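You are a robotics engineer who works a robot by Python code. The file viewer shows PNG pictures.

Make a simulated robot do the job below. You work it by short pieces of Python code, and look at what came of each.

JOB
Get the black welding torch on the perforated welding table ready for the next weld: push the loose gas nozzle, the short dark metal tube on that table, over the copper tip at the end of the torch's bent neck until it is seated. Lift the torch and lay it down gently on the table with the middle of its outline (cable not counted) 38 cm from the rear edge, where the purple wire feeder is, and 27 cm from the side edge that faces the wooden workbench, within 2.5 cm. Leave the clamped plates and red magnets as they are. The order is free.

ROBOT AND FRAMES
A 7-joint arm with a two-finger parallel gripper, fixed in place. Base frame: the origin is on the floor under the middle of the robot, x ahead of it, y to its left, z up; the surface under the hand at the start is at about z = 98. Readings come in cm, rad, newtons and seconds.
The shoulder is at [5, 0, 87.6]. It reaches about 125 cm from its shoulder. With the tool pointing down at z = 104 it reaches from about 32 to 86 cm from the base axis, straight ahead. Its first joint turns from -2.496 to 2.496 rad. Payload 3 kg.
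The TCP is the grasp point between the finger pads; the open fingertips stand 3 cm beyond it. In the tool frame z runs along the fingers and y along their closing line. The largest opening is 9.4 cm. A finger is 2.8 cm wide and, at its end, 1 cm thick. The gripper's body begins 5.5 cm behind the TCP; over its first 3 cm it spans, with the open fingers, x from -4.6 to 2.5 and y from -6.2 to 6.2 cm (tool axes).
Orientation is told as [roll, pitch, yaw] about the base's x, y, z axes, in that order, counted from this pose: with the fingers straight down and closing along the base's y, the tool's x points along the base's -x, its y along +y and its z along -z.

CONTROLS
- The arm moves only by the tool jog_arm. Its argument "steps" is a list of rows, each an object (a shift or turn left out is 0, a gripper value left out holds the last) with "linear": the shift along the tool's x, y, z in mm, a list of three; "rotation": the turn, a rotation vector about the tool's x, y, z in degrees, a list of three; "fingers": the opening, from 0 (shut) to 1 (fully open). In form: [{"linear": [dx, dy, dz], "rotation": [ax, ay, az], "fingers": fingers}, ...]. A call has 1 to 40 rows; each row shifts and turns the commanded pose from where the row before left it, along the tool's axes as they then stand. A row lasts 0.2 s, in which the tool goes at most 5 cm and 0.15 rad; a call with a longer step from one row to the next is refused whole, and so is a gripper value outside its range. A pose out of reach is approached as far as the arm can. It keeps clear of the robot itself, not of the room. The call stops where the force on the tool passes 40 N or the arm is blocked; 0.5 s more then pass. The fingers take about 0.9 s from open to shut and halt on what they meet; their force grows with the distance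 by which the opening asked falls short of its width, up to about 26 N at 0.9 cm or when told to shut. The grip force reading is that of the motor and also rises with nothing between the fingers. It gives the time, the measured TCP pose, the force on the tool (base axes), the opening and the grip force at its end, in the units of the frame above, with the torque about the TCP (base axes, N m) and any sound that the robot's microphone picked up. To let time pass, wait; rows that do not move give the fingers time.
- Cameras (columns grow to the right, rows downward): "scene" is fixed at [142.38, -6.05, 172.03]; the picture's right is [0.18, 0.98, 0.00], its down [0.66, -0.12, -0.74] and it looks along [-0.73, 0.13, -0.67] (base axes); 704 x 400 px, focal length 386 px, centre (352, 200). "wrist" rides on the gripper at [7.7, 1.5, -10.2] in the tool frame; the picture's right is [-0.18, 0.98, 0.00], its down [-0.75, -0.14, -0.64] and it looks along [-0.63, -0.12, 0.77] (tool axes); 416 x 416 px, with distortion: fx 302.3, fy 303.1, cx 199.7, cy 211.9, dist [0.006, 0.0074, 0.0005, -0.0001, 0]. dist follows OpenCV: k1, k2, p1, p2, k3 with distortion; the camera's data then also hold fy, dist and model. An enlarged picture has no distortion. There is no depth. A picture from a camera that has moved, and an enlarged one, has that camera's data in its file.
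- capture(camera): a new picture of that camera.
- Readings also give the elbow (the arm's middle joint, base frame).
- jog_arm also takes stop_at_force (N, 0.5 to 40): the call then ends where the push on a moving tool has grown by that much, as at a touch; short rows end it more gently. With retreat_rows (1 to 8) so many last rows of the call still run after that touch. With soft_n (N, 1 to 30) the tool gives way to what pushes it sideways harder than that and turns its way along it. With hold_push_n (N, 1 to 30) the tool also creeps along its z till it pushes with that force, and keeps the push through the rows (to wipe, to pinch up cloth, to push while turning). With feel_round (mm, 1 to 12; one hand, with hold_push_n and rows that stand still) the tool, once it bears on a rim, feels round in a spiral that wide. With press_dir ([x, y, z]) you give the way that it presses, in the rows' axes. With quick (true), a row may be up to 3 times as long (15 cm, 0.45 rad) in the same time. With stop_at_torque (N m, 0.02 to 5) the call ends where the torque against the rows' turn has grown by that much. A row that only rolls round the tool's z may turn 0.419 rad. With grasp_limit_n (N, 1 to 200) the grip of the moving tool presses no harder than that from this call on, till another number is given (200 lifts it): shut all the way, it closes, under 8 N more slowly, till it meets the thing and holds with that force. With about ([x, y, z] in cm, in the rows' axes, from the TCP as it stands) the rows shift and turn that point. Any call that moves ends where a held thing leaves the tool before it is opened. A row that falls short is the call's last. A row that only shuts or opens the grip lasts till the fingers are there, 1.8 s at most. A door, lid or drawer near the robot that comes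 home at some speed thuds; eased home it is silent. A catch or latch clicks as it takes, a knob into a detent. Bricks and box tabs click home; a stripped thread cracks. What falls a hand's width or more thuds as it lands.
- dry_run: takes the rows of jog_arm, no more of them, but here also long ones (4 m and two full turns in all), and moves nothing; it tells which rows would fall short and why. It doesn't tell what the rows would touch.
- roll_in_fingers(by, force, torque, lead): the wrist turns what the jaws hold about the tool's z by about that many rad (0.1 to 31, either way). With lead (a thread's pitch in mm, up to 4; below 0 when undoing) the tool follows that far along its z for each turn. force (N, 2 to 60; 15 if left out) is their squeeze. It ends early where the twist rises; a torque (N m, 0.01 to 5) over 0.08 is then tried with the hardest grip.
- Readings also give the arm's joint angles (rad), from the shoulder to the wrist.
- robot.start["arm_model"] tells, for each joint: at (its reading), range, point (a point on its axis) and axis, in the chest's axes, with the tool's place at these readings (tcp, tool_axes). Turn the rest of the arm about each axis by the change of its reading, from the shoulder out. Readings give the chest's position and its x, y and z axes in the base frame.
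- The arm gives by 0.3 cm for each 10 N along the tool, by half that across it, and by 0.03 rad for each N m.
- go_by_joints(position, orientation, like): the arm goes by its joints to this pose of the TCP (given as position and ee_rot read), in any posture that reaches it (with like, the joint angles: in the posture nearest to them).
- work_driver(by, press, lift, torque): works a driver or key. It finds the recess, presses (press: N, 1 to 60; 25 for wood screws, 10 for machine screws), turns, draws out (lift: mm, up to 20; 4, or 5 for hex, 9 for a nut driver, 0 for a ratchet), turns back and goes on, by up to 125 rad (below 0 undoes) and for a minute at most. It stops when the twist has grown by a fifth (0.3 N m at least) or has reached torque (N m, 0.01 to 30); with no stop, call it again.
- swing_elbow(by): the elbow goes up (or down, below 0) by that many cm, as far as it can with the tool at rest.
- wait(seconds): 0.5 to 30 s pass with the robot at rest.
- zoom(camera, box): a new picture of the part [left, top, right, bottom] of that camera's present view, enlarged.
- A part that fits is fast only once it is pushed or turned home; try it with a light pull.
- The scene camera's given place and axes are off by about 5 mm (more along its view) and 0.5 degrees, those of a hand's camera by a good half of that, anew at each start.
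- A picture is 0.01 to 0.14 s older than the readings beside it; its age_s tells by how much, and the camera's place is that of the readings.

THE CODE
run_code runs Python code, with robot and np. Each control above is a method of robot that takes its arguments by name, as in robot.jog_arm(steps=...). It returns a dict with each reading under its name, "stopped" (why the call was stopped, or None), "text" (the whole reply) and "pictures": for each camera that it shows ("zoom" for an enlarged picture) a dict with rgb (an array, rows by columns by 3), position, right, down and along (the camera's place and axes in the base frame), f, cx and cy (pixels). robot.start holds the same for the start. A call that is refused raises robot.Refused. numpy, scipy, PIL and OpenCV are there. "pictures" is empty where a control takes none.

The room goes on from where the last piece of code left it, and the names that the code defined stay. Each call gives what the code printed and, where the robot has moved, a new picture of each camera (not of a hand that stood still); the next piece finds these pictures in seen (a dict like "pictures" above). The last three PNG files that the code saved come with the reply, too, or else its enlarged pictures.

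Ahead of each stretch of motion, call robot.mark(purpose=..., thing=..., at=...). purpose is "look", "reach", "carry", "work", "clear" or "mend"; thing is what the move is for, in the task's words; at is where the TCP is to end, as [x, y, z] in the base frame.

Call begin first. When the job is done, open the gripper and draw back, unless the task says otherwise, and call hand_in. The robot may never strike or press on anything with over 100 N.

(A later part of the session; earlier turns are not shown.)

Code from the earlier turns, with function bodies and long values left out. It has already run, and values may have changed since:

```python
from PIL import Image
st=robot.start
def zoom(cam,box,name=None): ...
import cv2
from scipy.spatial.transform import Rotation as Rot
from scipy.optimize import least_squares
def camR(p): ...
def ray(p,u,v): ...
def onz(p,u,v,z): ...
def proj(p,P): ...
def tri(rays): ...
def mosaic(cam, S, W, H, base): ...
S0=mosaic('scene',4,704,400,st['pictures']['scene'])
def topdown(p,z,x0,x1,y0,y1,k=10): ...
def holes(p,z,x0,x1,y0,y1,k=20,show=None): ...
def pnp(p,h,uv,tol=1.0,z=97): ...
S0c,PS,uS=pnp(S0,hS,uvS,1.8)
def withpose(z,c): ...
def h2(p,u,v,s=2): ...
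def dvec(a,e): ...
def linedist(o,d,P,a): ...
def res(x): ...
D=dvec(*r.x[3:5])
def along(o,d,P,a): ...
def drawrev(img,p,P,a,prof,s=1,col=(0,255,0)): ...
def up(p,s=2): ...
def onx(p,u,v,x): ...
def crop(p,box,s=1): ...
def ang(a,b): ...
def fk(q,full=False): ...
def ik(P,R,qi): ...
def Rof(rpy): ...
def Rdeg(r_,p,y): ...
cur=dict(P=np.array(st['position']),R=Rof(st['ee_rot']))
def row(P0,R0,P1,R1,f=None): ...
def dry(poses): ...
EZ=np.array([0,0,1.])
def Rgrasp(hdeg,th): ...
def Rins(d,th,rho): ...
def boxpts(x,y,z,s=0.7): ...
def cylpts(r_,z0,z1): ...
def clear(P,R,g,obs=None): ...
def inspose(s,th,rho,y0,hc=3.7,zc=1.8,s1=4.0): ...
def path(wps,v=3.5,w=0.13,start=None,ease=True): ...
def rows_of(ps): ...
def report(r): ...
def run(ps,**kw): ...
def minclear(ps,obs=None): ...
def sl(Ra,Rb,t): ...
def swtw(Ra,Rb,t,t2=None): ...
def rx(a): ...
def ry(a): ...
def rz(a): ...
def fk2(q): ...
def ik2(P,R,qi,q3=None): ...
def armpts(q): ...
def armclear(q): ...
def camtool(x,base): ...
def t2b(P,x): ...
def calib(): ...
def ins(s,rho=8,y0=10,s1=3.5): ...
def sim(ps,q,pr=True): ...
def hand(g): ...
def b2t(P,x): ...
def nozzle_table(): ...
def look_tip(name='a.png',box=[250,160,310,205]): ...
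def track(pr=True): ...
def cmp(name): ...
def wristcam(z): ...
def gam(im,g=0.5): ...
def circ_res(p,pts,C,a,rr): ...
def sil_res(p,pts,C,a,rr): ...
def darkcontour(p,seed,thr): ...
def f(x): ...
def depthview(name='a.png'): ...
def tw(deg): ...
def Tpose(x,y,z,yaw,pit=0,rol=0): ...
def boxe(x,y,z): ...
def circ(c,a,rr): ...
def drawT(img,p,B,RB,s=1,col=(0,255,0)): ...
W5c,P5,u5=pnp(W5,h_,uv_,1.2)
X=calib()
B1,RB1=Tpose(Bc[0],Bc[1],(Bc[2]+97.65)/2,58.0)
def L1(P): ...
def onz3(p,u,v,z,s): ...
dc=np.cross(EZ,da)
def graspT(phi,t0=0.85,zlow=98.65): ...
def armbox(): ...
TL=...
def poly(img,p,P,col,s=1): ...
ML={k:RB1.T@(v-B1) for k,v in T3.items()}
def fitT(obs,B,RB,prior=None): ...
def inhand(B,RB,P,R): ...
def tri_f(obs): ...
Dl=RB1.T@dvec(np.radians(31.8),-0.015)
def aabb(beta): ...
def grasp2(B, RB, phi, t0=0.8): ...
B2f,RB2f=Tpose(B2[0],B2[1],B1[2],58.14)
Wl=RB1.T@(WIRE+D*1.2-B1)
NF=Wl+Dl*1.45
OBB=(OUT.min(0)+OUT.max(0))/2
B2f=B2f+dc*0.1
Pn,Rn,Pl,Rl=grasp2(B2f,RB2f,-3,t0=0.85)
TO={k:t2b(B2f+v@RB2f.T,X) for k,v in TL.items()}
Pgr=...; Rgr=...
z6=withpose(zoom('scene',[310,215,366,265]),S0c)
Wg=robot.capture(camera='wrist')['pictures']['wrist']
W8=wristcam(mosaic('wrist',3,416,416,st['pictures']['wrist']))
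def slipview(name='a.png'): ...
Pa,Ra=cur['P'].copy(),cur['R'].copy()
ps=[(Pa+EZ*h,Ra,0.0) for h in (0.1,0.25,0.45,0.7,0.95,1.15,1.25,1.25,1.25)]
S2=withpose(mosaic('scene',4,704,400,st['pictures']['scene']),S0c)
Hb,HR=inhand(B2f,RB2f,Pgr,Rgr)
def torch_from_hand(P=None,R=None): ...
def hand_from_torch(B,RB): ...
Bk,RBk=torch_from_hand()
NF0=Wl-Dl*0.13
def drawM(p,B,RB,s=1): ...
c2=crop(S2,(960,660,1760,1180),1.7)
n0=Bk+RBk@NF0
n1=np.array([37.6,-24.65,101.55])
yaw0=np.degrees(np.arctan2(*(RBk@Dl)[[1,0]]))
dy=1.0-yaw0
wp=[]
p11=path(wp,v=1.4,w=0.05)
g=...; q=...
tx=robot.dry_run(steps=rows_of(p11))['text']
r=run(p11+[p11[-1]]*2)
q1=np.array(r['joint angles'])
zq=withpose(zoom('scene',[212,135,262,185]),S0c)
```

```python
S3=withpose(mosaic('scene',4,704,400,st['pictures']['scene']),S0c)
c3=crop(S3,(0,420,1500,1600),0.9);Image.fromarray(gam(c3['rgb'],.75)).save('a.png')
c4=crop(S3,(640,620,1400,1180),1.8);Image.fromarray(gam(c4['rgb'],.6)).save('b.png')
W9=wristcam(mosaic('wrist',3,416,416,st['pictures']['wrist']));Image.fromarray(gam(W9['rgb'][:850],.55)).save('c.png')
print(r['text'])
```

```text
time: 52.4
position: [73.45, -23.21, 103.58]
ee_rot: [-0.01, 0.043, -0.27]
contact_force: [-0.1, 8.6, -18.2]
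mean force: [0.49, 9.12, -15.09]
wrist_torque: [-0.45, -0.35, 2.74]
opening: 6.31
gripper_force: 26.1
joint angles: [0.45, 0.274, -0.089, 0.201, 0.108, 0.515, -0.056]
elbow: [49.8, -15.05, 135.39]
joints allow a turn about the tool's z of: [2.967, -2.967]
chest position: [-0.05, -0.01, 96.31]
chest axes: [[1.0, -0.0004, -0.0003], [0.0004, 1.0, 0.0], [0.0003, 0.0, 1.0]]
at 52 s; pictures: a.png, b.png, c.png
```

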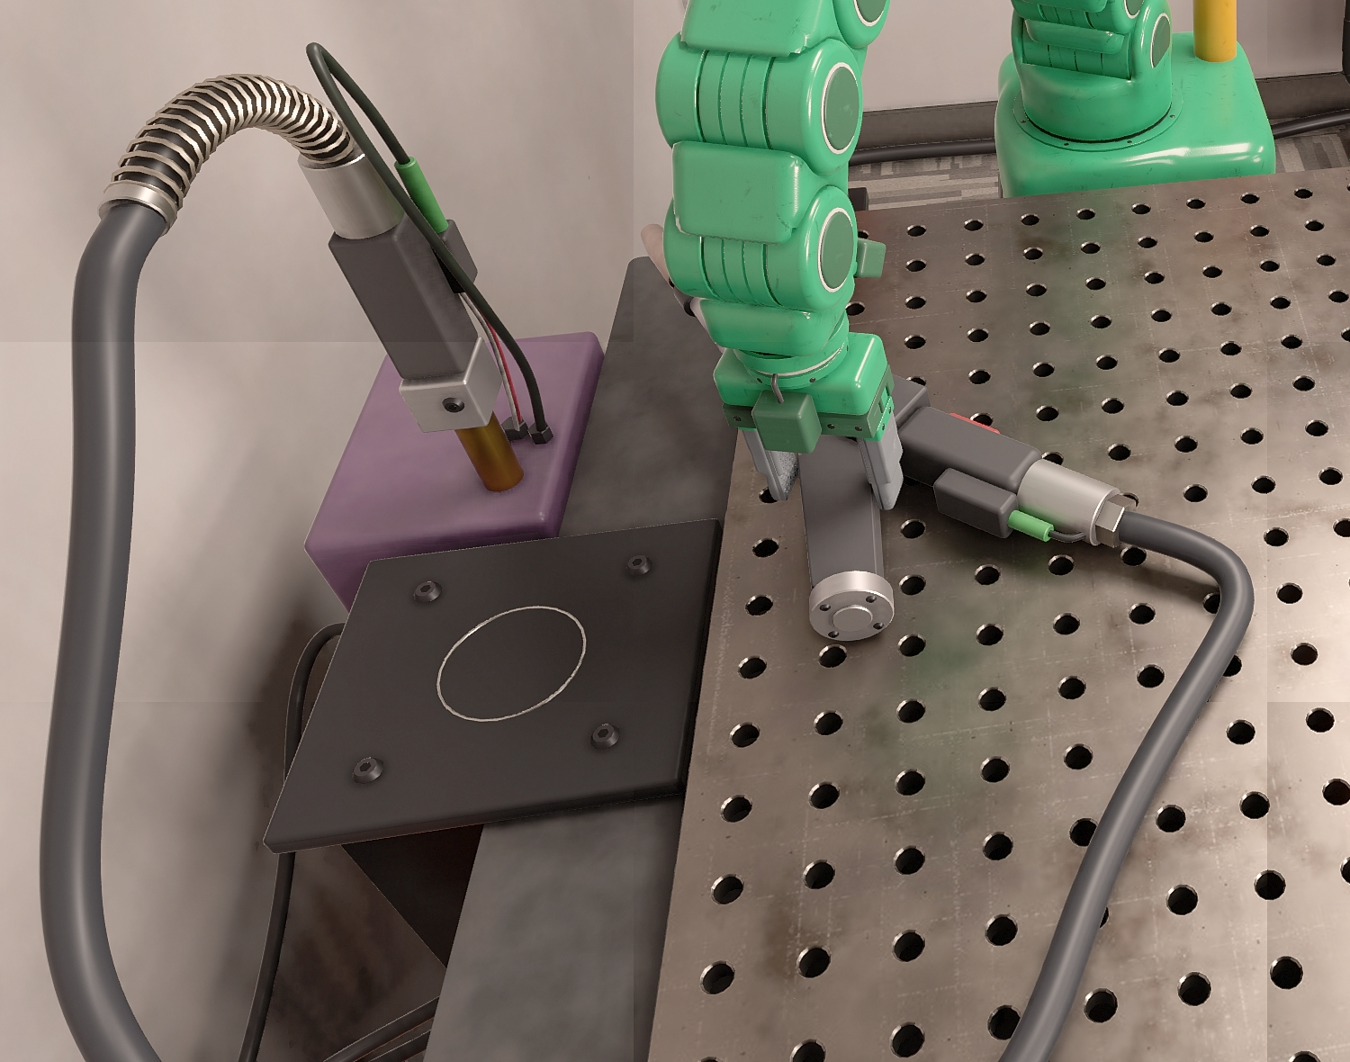

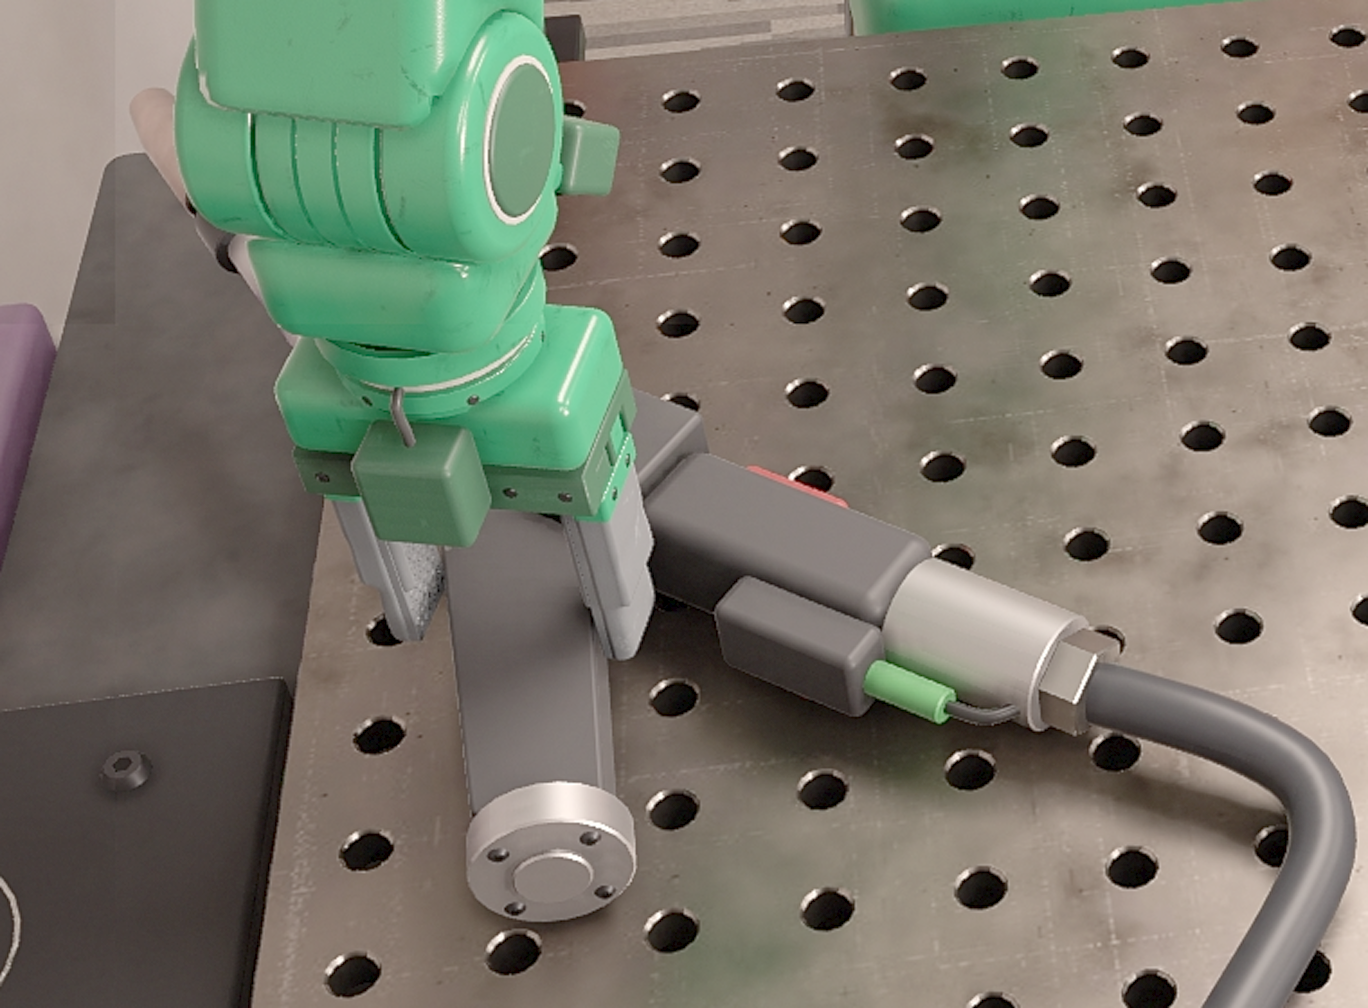

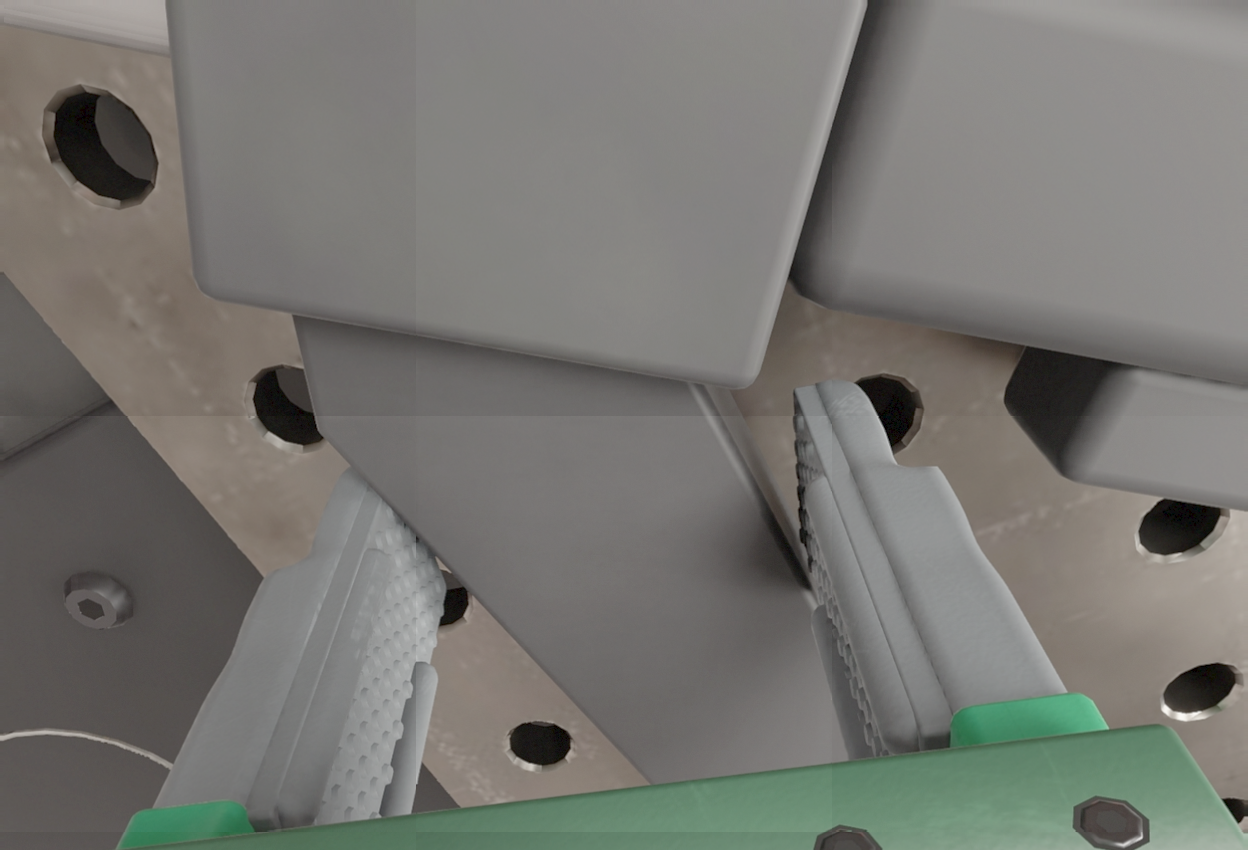

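```python
ob=[(k,ray(c4,*uv),1) for k,uv in dict(h1=(497,854),h2=(591,838),h3=(605,891),h4=(515,908),green=(948,707),sb1=(750,578),sb2=(724,613),sb3=(853,661),blk2=(698,411)).items()]
ob+=[('nfront',ray(c4,152,106),0.5)]
ob+=[(k,ray(W9,*uv),1) for k,uv in dict(blk4=(205,292),blk3=(748,382),sb2=(1072,472),arm5=(322,432)).items()]
B3,RB3=fitT(ob,*torch_from_hand())
hb=inhand(B3,RB3,cur['Pm'],cur['Rm']);print('TCP in torch frame',-hb[1].T@hb[0],-HR.T@Hb)
r=robot.wait(seconds=1.5);report(r)
```

```text
fit [ 67.487 -21.214 100.494] [ 0.226  0.464 52.757] maxres 0.21
TCP in torch frame [ 2.121 -6.186  2.902] [ 2.513 -6.448  2.612]
{'stopped': None, 'time': 53.9, 'position': [73.44, -23.2, 103.59], 'ee_rot': [-0.01, 0.043, -0.27], 'contact_force': [1.0, 8.9, -17.0], 'wrist_torque': [-0.45, -0.29, 2.69], 'opening': 6.28, 'gripper_force': 25.9, 'joint angles': [0.45, 0.274, -0.089, 0.201, 0.108, 0.515, -0.056]}
{'mean force': [0.45, 8.93, -17.32]}
at 54 s; pictures: scene, wrist
```

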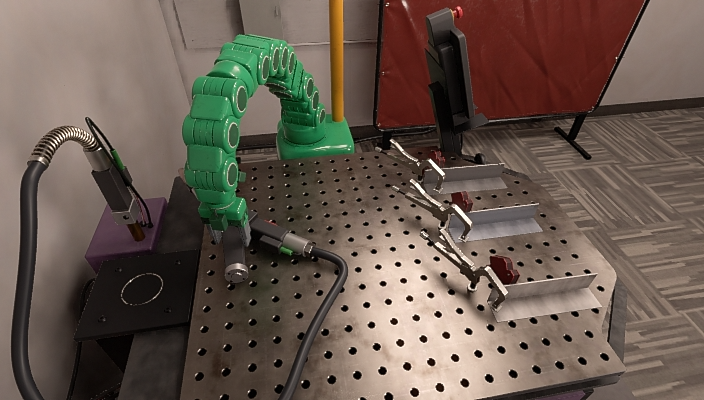

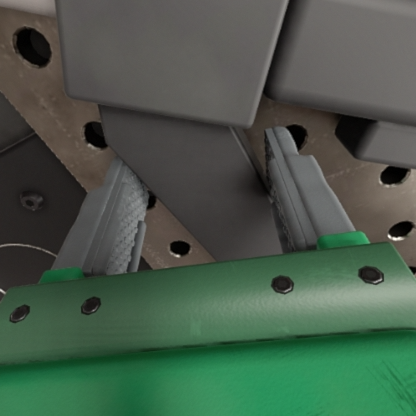

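```python
from scipy.interpolate import splprep,splev,UnivariateSpline
from scipy.ndimage import map_coordinates,gaussian_filter1d
def cable(p,guide,n=90):
    g=np.array(guide,float);tck,u=splprep(g[:,:2].T,s=len(g)*1.0);us=np.linspace(0,1,n)
    C=np.array(splev(us,tck)).T;Tn=np.array(splev(us,tck,der=1)).T;Tn/=np.linalg.norm(Tn,axis=1)[:,None];wd=np.interp(us,u,g[:,2])
    G=np.log(cv2.cvtColor(p['rgb'],cv2.COLOR_RGB2GRAY).astype(float)+25);out=[];E=[]
    for c,t,w in zip(C,Tn,wd):
        nn=np.array([-t[1],t[0]]);s=np.arange(-w,w,.25)
        pr=np.mean([map_coordinates(G,(c+k*t+np.outer(s,nn))[:,::-1].T,order=1,mode='nearest') for k in(-3,-1,1,3)],0);gr=gaussian_filter1d(pr,3,order=1)
        i=np.argmax(-gr*(abs(s+w/2)<w*.2));j=np.argmax(gr*(abs(s-w/2)<w*.2))
        a_,b_=c+nn*s[i],c+nn*s[j];E+=[a_,b_]
        o_,d1=ray(p,*a_);d2=ray(p,*b_)[1];dm=(d1+d2)/np.linalg.norm(d1+d2);dt=ray(p,*((a_+b_)/2+t))[1]-ray(p,*((a_+b_)/2))[1];nrm=np.cross(dm,dt);nrm/=np.linalg.norm(nrm)
        out.append(np.r_[dm,abs((d1-d2)@nrm)/2])
    return np.array(out),np.array(E)
g0=[(u/.9,v/.9+400,w/.9) for u,v,w in [(128,245,64),(118,280,62),(119,330,61),(137,410,59),(165,490,58),(200,570,58),(240,660,58),(281,740,57),(330,820,57),(388,892,56),(460,943,54),(560,985,52),(660,1016,51),(780,1042,50),(900,1054,50),(1020,1050,49),(1140,1030,49),(1250,1000,47)]]
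g0+=[(u/1.7+1400,v/1.7+850,w/1.7) for u,v,w in [(190,1020,83),(290,935,82),(380,820,80),(480,705,78),(590,600,76),(690,500,73),(742,430,70)]]
c0,E0=cable(S0c,g0)
g3=[(u/.9,v/.9+420,w/.9) for u,v,w in [(128,228,64),(106,280,62),(104,350,62),(105,450,61),(100,550,60),(88,660,60),(75,780,60),(71,880,60),(85,970,60),(120,1050,62)]]
c3a,E3=cable(S3,g3,35)
g3=[(u/.9,v/.9+420,w/.9) for u,v,w in [(1030,1055,44),(1075,950,43),(1120,840,41),(1170,745,39),(1218,660,37),(1237,600,35),(1222,560,34),(1180,537,33),(1130,526,33)]]
c3b,E3b=cable(S3,g3,35)
O=S0c['position'];nut3=B3+RB3@np.array([21.4,0.1,-0.3]);RC=np.linalg.norm(nut3-O)*np.median(c3b[-4:,3]);print('radius',RC)
def to3(c,s=0.25):
    d=RC/c[:,3];i=np.arange(len(d));w=np.ones(len(d))
    for _ in range(4):
        co=np.polynomial.chebyshev.Chebyshev.fit(i,d,7 if len(d)>50 else 4,w=w);w=1/np.maximum(1,abs(co(i)-d)/0.7)
    return O+c[:,:3]*co(i)[:,None],d
C0,d0=to3(c0);C3a,_=to3(c3a);C3b,_=to3(c3b)
print(np.c_[C0,d0][::4].round(1));print(C3a[::4].round(1));print(C3b[::4].round(1))
im=gam(S0['rgb'].copy(),.7)
for e in E0:cv2.circle(im,(int(e[0]),int(e[1])),2,(0,255,0),-1)
Image.fromarray(im[560:1600,0:2000]).resize((1400,728)).save('a.png')
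```

```text
radius 1.0998465066279162
[[ 81.2 -49.8 132.1  86.7]
 [ 86.4 -49.  130.4  82.6]
 [ 89.3 -48.3 127.1  82.7]
 [ 91.2 -48.2 122.9  83.3]
 [ 92.6 -48.3 118.   85.4]
 [ 94.2 -48.  112.9  75.4]
 [ 96.3 -47.3 108.   90.3]
 [ 98.7 -45.6 103.8  91.5]
 [101.  -42.6 100.5  92.4]
 [102.9 -38.5  98.1  90.4]
 [104.9 -34.   96.6  88.7]
 [106.7 -29.1  95.7  89.1]
 [108.2 -24.1  95.2  87.4]
 [109.3 -19.   95.   85.3]
 [110.  -13.8  95.2  76.9]
 [110.4  -8.7  95.7  69. ]
 [110.8  -3.5  96.9  72.1]
 [111.    1.6  98.9  83.4]
 [110.6   6.1 101.8  73.9]
 [108.9   9.7 105.2  78.6]
 [106.5  13.6 107.3  76. ]
 [102.3  19.3 105.7  83.4]
 [ 92.4  28.8  97.   99.1]]
[[ 82.6 -48.9 133. ]
 [ 85.8 -50.1 130.1]
 [ 88.7 -50.7 126.6]
 [ 91.3 -51.5 122.9]
 [ 93.9 -52.8 119.1]
 [ 96.4 -54.2 115.2]
 [ 99.1 -55.5 111.3]
 [102.1 -56.1 107.7]
 [105.4 -55.4 104.5]]
[[113.9 -12.1 101.1]
 [109.  -10.5  96.8]
 [106.5  -8.9  99.5]
 [105.   -6.9 103.7]
 [102.9  -4.8 106.4]
 [ 99.1  -2.3 106.2]
 [ 93.2   0.7 103.7]
 [ 85.9   2.4 100.9]
 [ 80.9  -1.3  99.4]]
at 54 s; pictures: a.png
```

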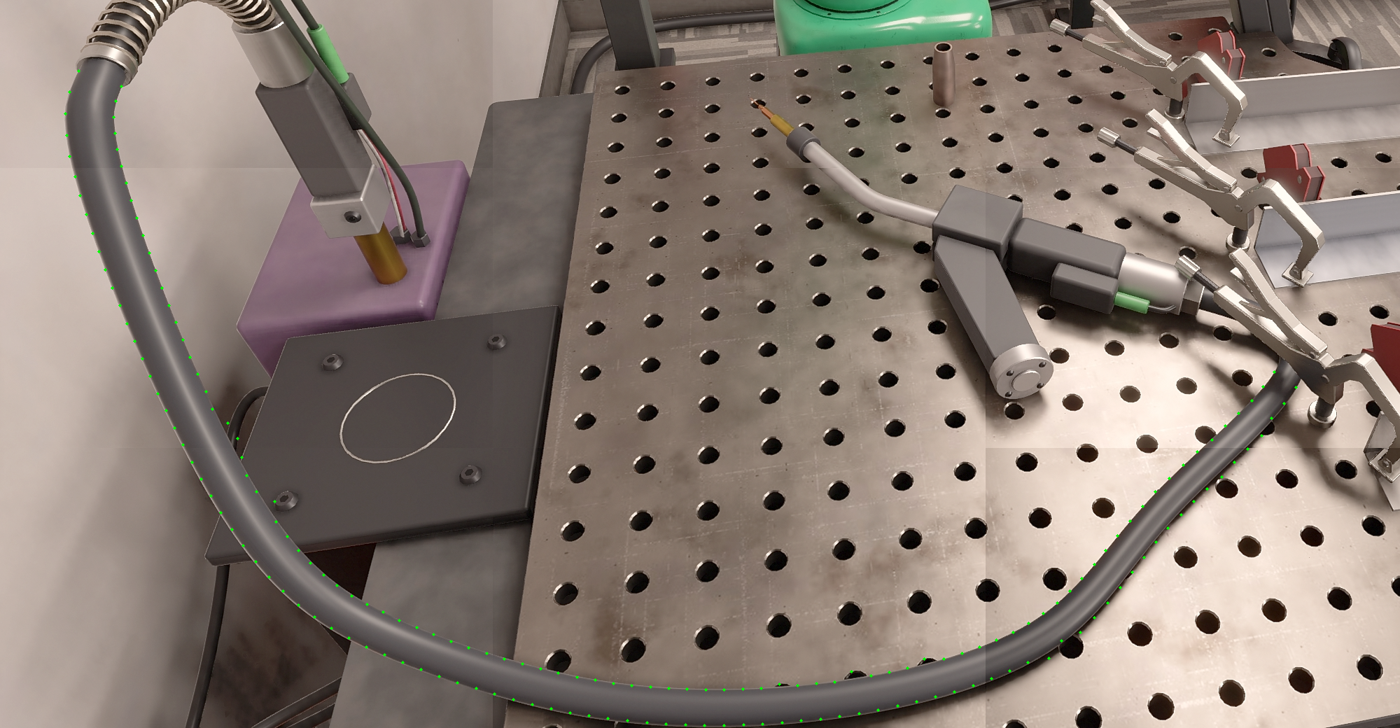

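```python
for uv in [(5,570),(140,578),(275,578),(450,552),(600,535),(700,527),(780,515)]:
    o_,d_=ray(W5c,*uv);best=min((tri([(o_,d_),(O,c[:3])]) for c in c0),key=lambda t:t[1][0]);print(uv,best[0],round(best[1][0],2))
```

```text
(5, 570) [111.956 -11.199  99.035] 0.19
(140, 578) [111.998  -4.581  99.11 ] 0.22
(275, 578) [110.685   3.138  99.033] 0.32
(450, 552) [103.958  13.291  98.933] 0.3
(600, 535) [98.465 21.488 99.065] 0.34
(700, 527) [94.935 26.44  99.121] 0.16
(780, 515) [91.816 30.056 98.869] 0.63
at 54 s; pictures: none, as the robot has not moved
```

```python
import time
Cs=[]
for i,c in enumerate(c0):
    Pw=O+(C0[i]-O)*0.953;Pt_=O+c[:3]*(98.72-O[2])/c[2]
    Cs.append(Pw if i<50 else Pt_)
B00=B1-D*1.2;B00[2]=B1[2];NUT=np.array([21.4,0.1,-0.3])
n00=B00+RB1@NUT;u0=RB1[:,0]
Cs=np.array([n00,n00+u0*3,n00+u0*5.5+[0.6,-0.3,-0.3],[90.2,30.0,99.1]]+Cs[::-1][2:]+[Cs[0]+[-2,-0.2,1.0]])
sarc=np.r_[0,np.cumsum(np.linalg.norm(np.diff(Cs,axis=0),axis=1))];NS=22
REST=np.array([np.interp(np.linspace(0,sarc[-1],NS+1),sarc,Cs[:,k]) for k in range(3)]).T[::-1]   # from feeder to torch
SEG=np.diff(REST,axis=0);LS=sarc[-1]/NS;print(sarc[-1],REST.round(1)[::2])
def rod(x):
    Rs=Rot.from_rotvec(x.reshape(-1,3)).as_matrix();R=np.eye(3);P=[REST[0]];RR=[]
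    for i in range(NS): R=R@Rs[i];RR.append(R);P.append(P[-1]+R@SEG[i])
    RR.append(R@Rs[NS])
    return np.array(P),np.array(RR)
def skew(v): return np.array([[0,-v[2],v[1]],[v[2],0,-v[0]],[-v[1],v[0],0]])
def solve_rod(B,beta,x0=None,mg=0.0,wall=None,free0=1.0):
    Q=rz(np.radians(beta-58));n=np.r_[B[:2],B1[2]+(B[2] if len(B)>2 else 0)]+Q@RB1@NUT
    wj=np.ones(3*(NS+1));wj[:3]*=free0;wj[-3:]*=1.4
    def f(x):
        P,RR=rod(x);on=1/(1+np.exp(-(P[:,1]+33)*1.0))/(1+np.exp((P[:,0]-120)*1.0))
        o=[x*wj,(P[-1]-n)*0.3,Rot.from_matrix(RR[-1]@Q.T).as_rotvec()*10,0.1*on*np.minimum(0,P[:,2]-98.65)]
        if wall is not None:o.append(0.2*np.minimum(0,P[:,1]-wall))
        return np.concatenate(o)
    s=least_squares(f,np.zeros(3*(NS+1)) if x0 is None else x0,method='lm',xtol=1e-7,ftol=1e-9)
    P,RR=rod(s.x);k=1/(LS/100)   # EI=1
    Fn=(P[-1]-n)*0.09*k*100;Mn=Rot.from_matrix(RR[-1]@Q.T).as_rotvec()*100*k
    return s.x,P,Fn,Mn,n
def wrench_at(sol,Pq):
    _,P,Fn,Mn,n=sol;return Fn,Mn+np.cross((n-Pq)/100,Fn)
t0=time.time()
sA=solve_rod([73.3,2.7,1.1],58.3);print('A',wrench_at(sA,np.array([79.9,1.5,104])),time.time()-t0)
sB=solve_rod([67.5,-21.2,0.3],52.8);print('B',wrench_at(sB,np.array([73.7,-23.2,103.4])),sB[1][::3].round(0))
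im=gam(S3['rgb'].copy(),.7);poly(im,S3,sB[1],(0,255,0));poly(im,S3,REST,(255,0,255))
for u,v in proj(S3,sB[1]):cv2.circle(im,(int(u),int(v)),8,(0,255,0),-1)
Image.fromarray(im[500:1600,0:2000]).resize((1400,770)).save('a.png')
```

```text
130.83005591804888 [[ 82.1 -48.  135. ]
 [ 91.9 -46.3 129.2]
 [ 95.8 -46.3 118. ]
 [100.5 -44.  107.5]
 [105.4 -35.6 101.1]
 [109.4 -24.7  98.9]
 [111.6 -13.   98.7]
 [111.5  -1.2  98.7]
 [107.1   9.6  98.7]
 [ 99.9  19.   98.7]
 [ 92.5  28.2  98.9]
 [ 83.5  24.8  99.9]]
A (array([ 0.034,  1.748, -0.497]), array([0.063, 0.099, 0.38 ])) 0.09231114387512207
B (array([ 1.337,  9.917, -0.898]), array([0.375, 0.039, 3.052])) [[ 82. -48. 135.]
 [ 95. -51. 125.]
 [103. -58. 111.]
 [114. -50. 101.]
 [119. -33.  99.]
 [114. -17.  99.]
 [ 99.  -7.  99.]
 [ 84.   0. 100.]]
at 54 s; pictures: a.png
```

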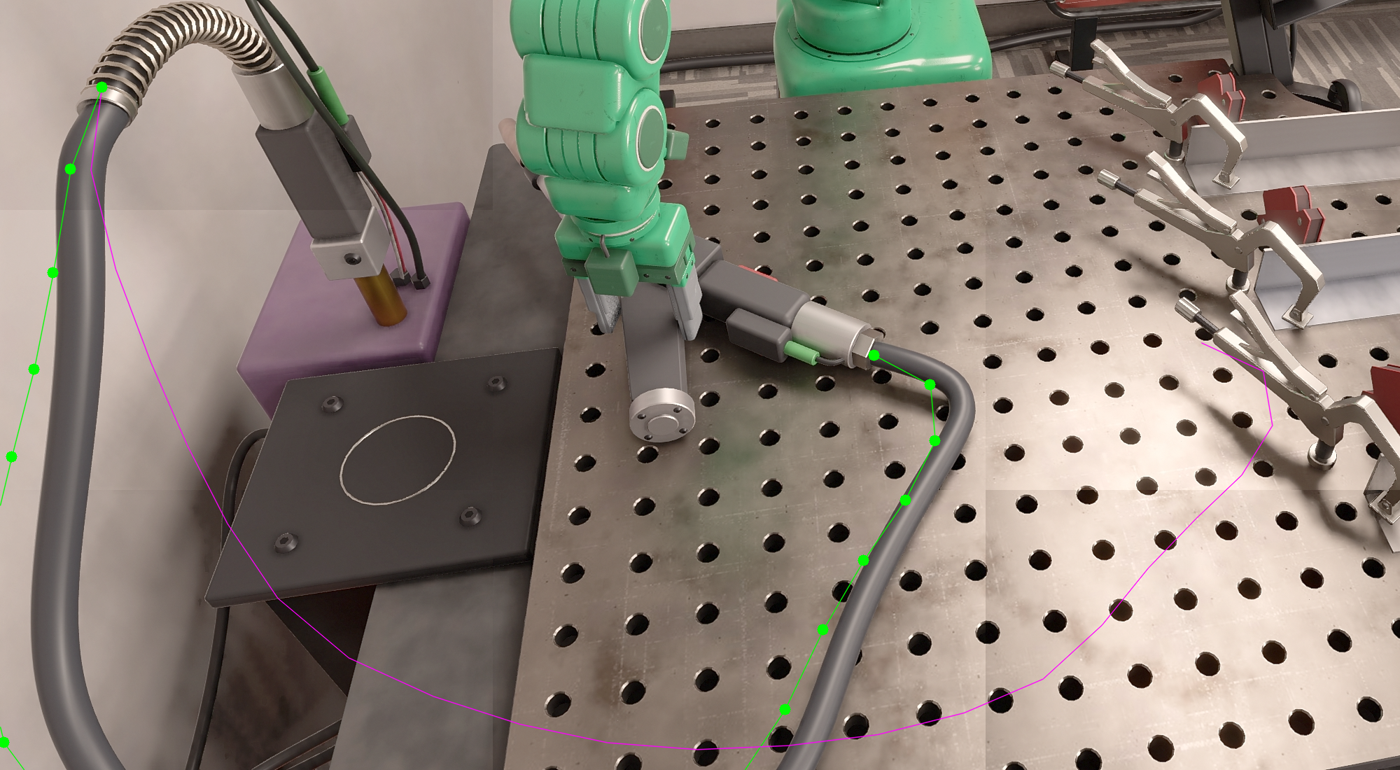

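```python
EI=0.9;COM=np.array([5.6,-2.0,0]);GR=np.array([2.5,-6.45,0])
print('final')
for beta in (70,62,55,48,41,34,27,20,12):
    Q=rz(np.radians(beta))
    for nm,aim in (('aabb',aabb(beta)),('obb',OBB)):
        Bf=np.array([92,6.5,0])-Q@np.r_[aim,0];s=solve_rod(Bf,beta);Fn,M=wrench_at(s,Bf+Q@COM+[0,0,100.2])
        print(beta,nm,Bf[:2].round(1),'nut',s[4][:2].round(1),'F',(EI*Fn).round(1),'M',(EI*M).round(2),'xmax',s[1][:,0].max().round(1),'diff',(Q[:2,:2]@(OBB-aabb(beta))).round(1))
print('press')
for beta in (40,48,55,62,70,78,86):
    Q=rz(np.radians(beta));Bf=np.array([34.5,-25.5,0])-Q@np.r_[NF[:2],0];s=solve_rod(Bf,beta);Fn,M=wrench_at(s,Bf+Q@GR+[0,0,100.2])
    print(beta,Bf[:2].round(1),'nut',s[4][:2].round(1),'F',(EI*Fn).round(1),'M',(EI*M).round(2))
```

```text
final
70 aabb [92.4  8.6] nut [99.6 28.7] F [-2.8 -4.6  1.4] M [ 0.   -0.41 -1.39] xmax 121.4 diff [ 2.1 -2.7]
70 obb [90.2 11.3] nut [97.5 31.4] F [-2.8 -6.   1.8] M [ 0.03 -0.47 -1.6 ] xmax 119.0 diff [ 2.1 -2.7]
62 aabb [93.8  7.7] nut [103.8  26.7] F [-2.5 -2.8  1. ] M [-0.05 -0.32 -1.03] xmax 124.6 diff [ 2.9 -3.7]
62 obb [90.9 11.5] nut [100.9  30.4] F [-2.5 -4.4  1.4] M [-0.04 -0.39 -1.3 ] xmax 121.5 diff [ 2.9 -3.7]
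55 aabb [95.1  7. ] nut [107.3  24.6] F [-2.1 -1.2  0.5] M [-0.07 -0.22 -0.68] xmax 127.1 diff [ 3.6 -4.6]
55 obb [91.5 11.6] nut [103.7  29.2] F [-2.1 -3.   1. ] M [-0.07 -0.3  -0.97] xmax 123.5 diff [ 3.6 -4.6]
48 aabb [96.3  6.3] nut [110.6  22.2] F [-1.5  0.2  0.1] M [-0.07 -0.12 -0.29] xmax 129.3 diff [ 4.2 -5.3]
48 obb [92.2 11.6] nut [106.4  27.6] F [-1.6 -1.5  0.6] M [-0.08 -0.2  -0.58] xmax 125.2 diff [ 4.2 -5.3]
41 aabb [97.1  5.5] nut [113.2  19.7] F [-0.7  1.6 -0.3] M [-0.03  0.    0.15] xmax 130.8 diff [ 4.3 -6. ]
41 obb [92.8 11.5] nut [108.9  25.7] F [-1.  -0.1  0.1] M [-0.05 -0.08 -0.13] xmax 126.7 diff [ 4.3 -6. ]
34 aabb [97.   4.8] nut [114.7  16.9] F [ 0.2  2.9 -0.8] M [0.06 0.13 0.67] xmax 131.4 diff [ 3.6 -6.6]
34 obb [93.4 11.4] nut [111.1  23.5] F [-0.2  1.3 -0.3] M [0.01 0.03 0.36] xmax 127.8 diff [ 3.6 -6.6]
27 aabb [96.8  6.1] nut [115.8  15.9] F [ 1.   3.7 -1.1] M [0.16 0.21 1.09] xmax 131.2 diff [ 2.8 -5.1]
27 obb [94.  11.2] nut [113.  21.] F [ 0.8  2.7 -0.5] M [0.06 0.07 0.95] xmax 129.0 diff [ 2.8 -5.1]
20 aabb [96.7  8.1] nut [116.7  15.5] F [ 1.7  4.2 -1.3] M [0.27 0.27 1.5 ] xmax 130.6 diff [ 2.1 -2.8]
20 obb [94.5 10.9] nut [114.6  18.3] F [ 1.7  3.5 -1.1] M [0.21 0.21 1.43] xmax 129.2 diff [ 2.1 -2.8]
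12 aabb [96.4 10.4] nut [117.3  14.9] F [ 2.7  4.8 -1.7] M [0.43 0.32 2.03] xmax 129.5 diff [ 1.3 -0.2]
12 obb [95.1 10.5] nut [116.   15.1] F [ 2.8  4.8 -1.7] M [0.44 0.33 2.11] xmax 128.8 diff [ 1.3 -0.2]
press
40 [ 62.  -13.5] nut [78.3  0.3] F [ 2.   9.3 -0.2] M [ 0.18 -0.09  3.58]
48 [60.  -9.8] nut [74.3  6.2] F [ 1.2  7.3 -0.3] M [ 0.12 -0.04  2.67]
55 [57.9 -6.8] nut [70.1 10.8] F [ 0.9  5.3 -0.3] M [ 0.07 -0.02  1.85]
62 [55.5 -4.1] nut [65.4 14.9] F [ 0.8  3.1 -0. ] M [ 0.06 -0.04  1.03]
70 [52.3 -1.4] nut [59.5 18.8] F [1.3 0.2 0.3] M [ 0.06 -0.04  0.09]
78 [48.7  0.9] nut [53.1 21.8] F [ 2.3 -3.1  0.8] M [ 0.06 -0.07 -0.84]
86 [44.9  2.6] nut [46.3 24. ] F [ 4.1 -6.7  1.8] M [ 0.18 -0.18 -1.69]
at 54 s; pictures: none, as the robot has not moved
```

```python
Pa,Ra=cur['P'].copy(),cur['R'].copy()
b_now=np.degrees(Rot.from_matrix(torch_from_hand(Pa,Ra)[1]).as_euler('xyz'))[2];print(b_now)
def Ryaw(b): return rz(np.radians(b-b_now))@Ra
wp=[(np.array([73.5,-13.5,Pa[2]+0.3]),Ryaw(39.5),0.0),(np.array([71.2,-4.7,Pa[2]+0.35]),Ryaw(55.5),0.0),(np.array([67.8,-0.6,Pa[2]+0.25]),Ryaw(63.5),0.0)]
p12=path(wp,v=1.2,w=0.04)
q=q1
for p,r_,g in p12[::5]+p12[-1:]:
    q,e=ik2(p,r_,q);fr=fk2(q)[2];print(p.round(1),q.round(2),round(e,2),min(np.linalg.norm(f[1]-[33,-25,121]) for f in fr).round(1))
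tx=robot.dry_run(steps=rows_of(p12))['text'];print(len(p12),tx);assert 'every' in tx
robot.mark(purpose='mend',thing='welding torch',at=[float(x) for x in p12[-1][0]])
r=run(p12+[p12[-1]]*2);q1=np.array(r['joint angles'])
slipview('b.png')
zq=withpose(zoom('scene',[205,130,465,290]),S0c);Image.fromarray(drawM(zq,*torch_from_hand(),2)).save('c.png')
```

```text
27.20510665072656
[ 73.5 -23.1 103.7] [ 0.45  0.28 -0.09  0.19  0.11  0.53  0.02] 0.0 18.0
[ 73.5 -17.7 103.9] [ 0.4   0.26 -0.11  0.21  0.14  0.51 -0.03] 0.0 20.4
[ 73.4 -11.8 104. ] [ 0.35  0.25 -0.13  0.23  0.18  0.5  -0.1 ] 0.0 22.8
[ 71.8  -6.2 104. ] [ 0.28  0.23 -0.14  0.26  0.21  0.48 -0.22] 0.0 25.5
[ 68.7  -1.4 103.9] [ 0.2   0.19 -0.15  0.31  0.23  0.45 -0.34] 0.0 28.0
[ 67.8  -0.6 103.9] [ 0.18  0.19 -0.15  0.32  0.24  0.45 -0.37] 0.0 28.5
23 every row is in reach
{'stopped': 'stopped in row 14: the force on the tool passed its limit at 46 N (the readings are from after the stop); the commanded pose is now the measured one', 'time': 57.1, 'position': [73.1, -11.36, 104.25], 'ee_rot': [-0.063, 0.018, 0.064], 'contact_force': [-0.8, 3.2, -14.6], 'wrist_torque': [-0.38, -0.04, 0.91], 'opening': 6.36, 'gripper_force': 26.2, 'joint angles': [0.325, 0.232, -0.141, 0.253, 0.15, 0.473, -0.23]}
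{"joints allow a turn about the tool's z of": [3.142, -2.793], 'stops so far': '1, the hardest at 46 N', 'stopped in row 14': 'the force on the tool passed its limit at 46 N (the readings are from after the stop); the commanded pose is now the measured one'}
err [  5.3  -10.76   0.34] [ -2.735  -2.344 -12.451]
at 57 s; hardest force stop 46 N; pictures: scene, wrist, b.png, c.png
```

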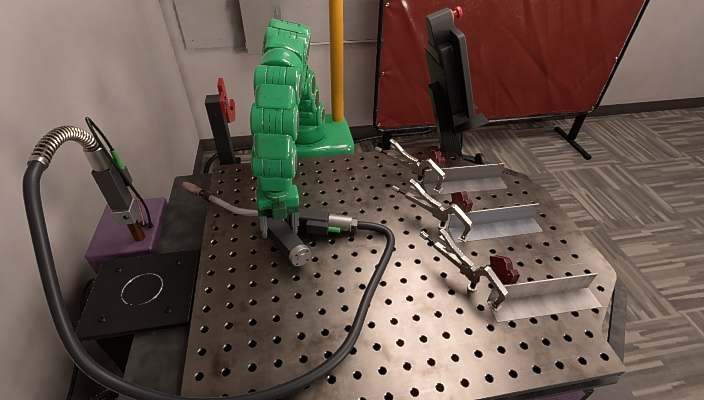

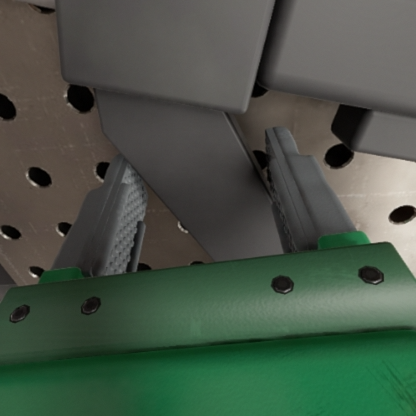

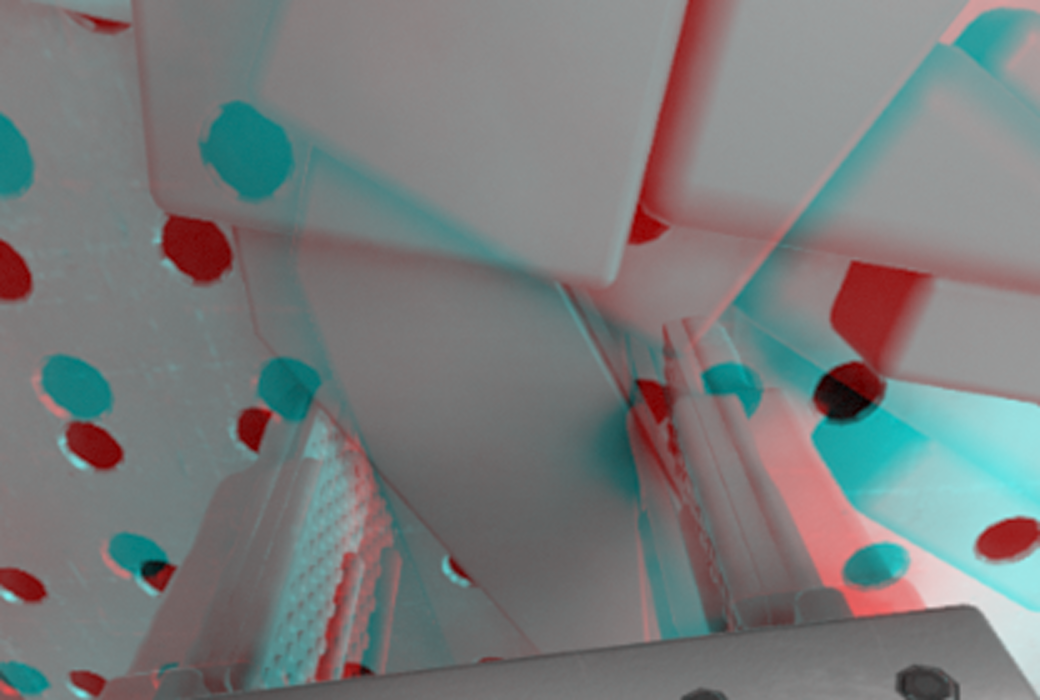

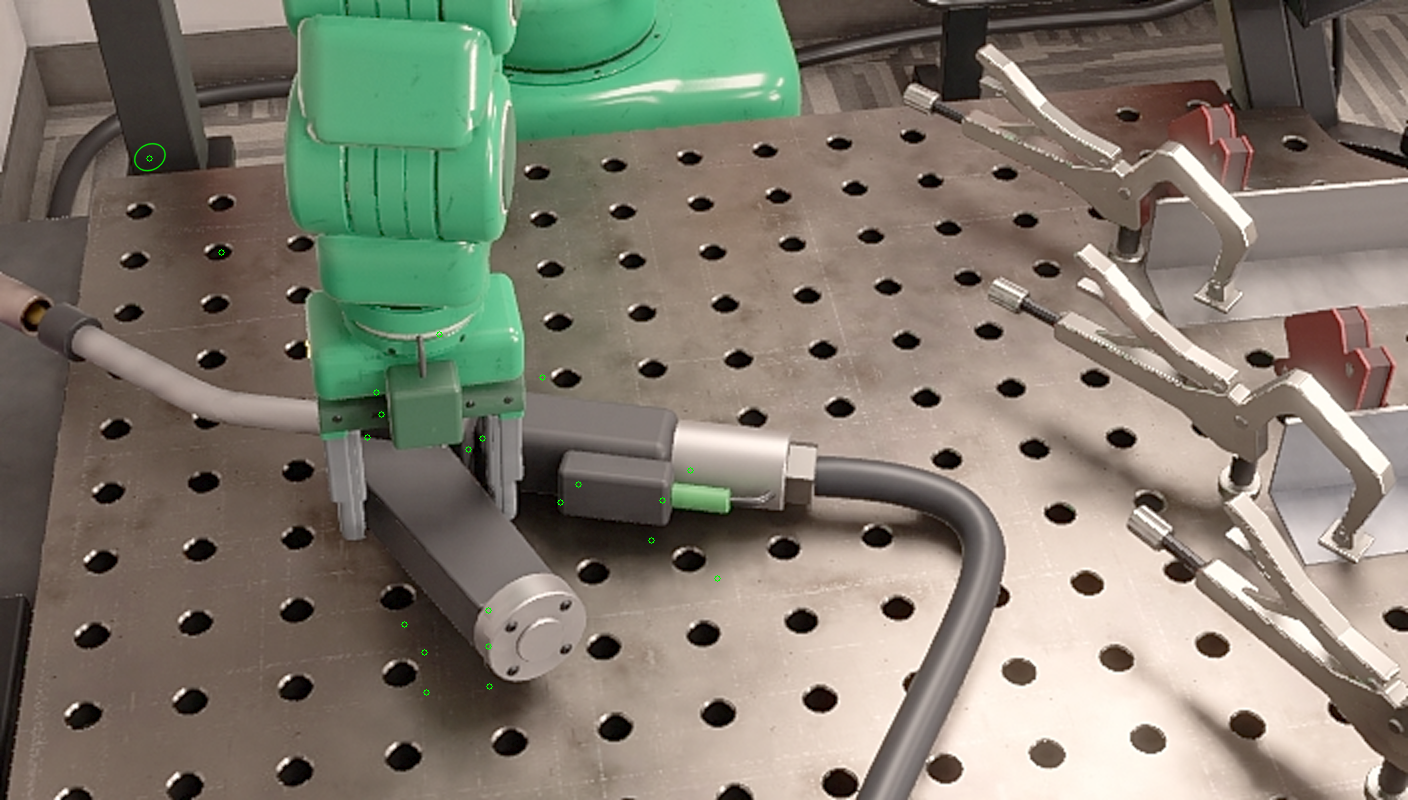

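```python
print(r['text'])
S4=withpose(mosaic('scene',4,704,400,st['pictures']['scene']),S0c)
c4=crop(S4,(700,690,1480,1110),1.8);Image.fromarray(gam(c4['rgb'],.6)).save('a.png')
W9=wristcam(mosaic('wrist',3,416,416,st['pictures']['wrist']));Image.fromarray(gam(W9['rgb'][:850],.55)).save('b.png')
zq=withpose(zoom('scene',[295,200,385,250]),S0c);Image.fromarray(gam(up(zq),.6)).save('c.png')
```

```text
time: 57.1
position: [73.1, -11.36, 104.25]
ee_rot: [-0.063, 0.018, 0.064]
contact_force: [-0.8, 3.2, -14.6]
wrist_torque: [-0.38, -0.04, 0.91]
opening: 6.36
gripper_force: 26.2
joint angles: [0.325, 0.232, -0.141, 0.253, 0.15, 0.473, -0.23]
elbow: [48.3, -4.89, 137.95]
joints allow a turn about the tool's z of: [3.142, -2.793]
chest position: [-0.05, 0.0, 96.31]
chest axes: [[1.0, -0.0004, -0.0002], [0.0004, 1.0, -0.0001], [0.0002, 0.0001, 1.0]]
stops so far: 1, the hardest at 46 N
stopped in row 14: the force on the tool passed its limit at 46 N (the readings are from after the stop); the commanded pose is now the measured one
at 57 s; pictures: a.png, b.png, c.png
```

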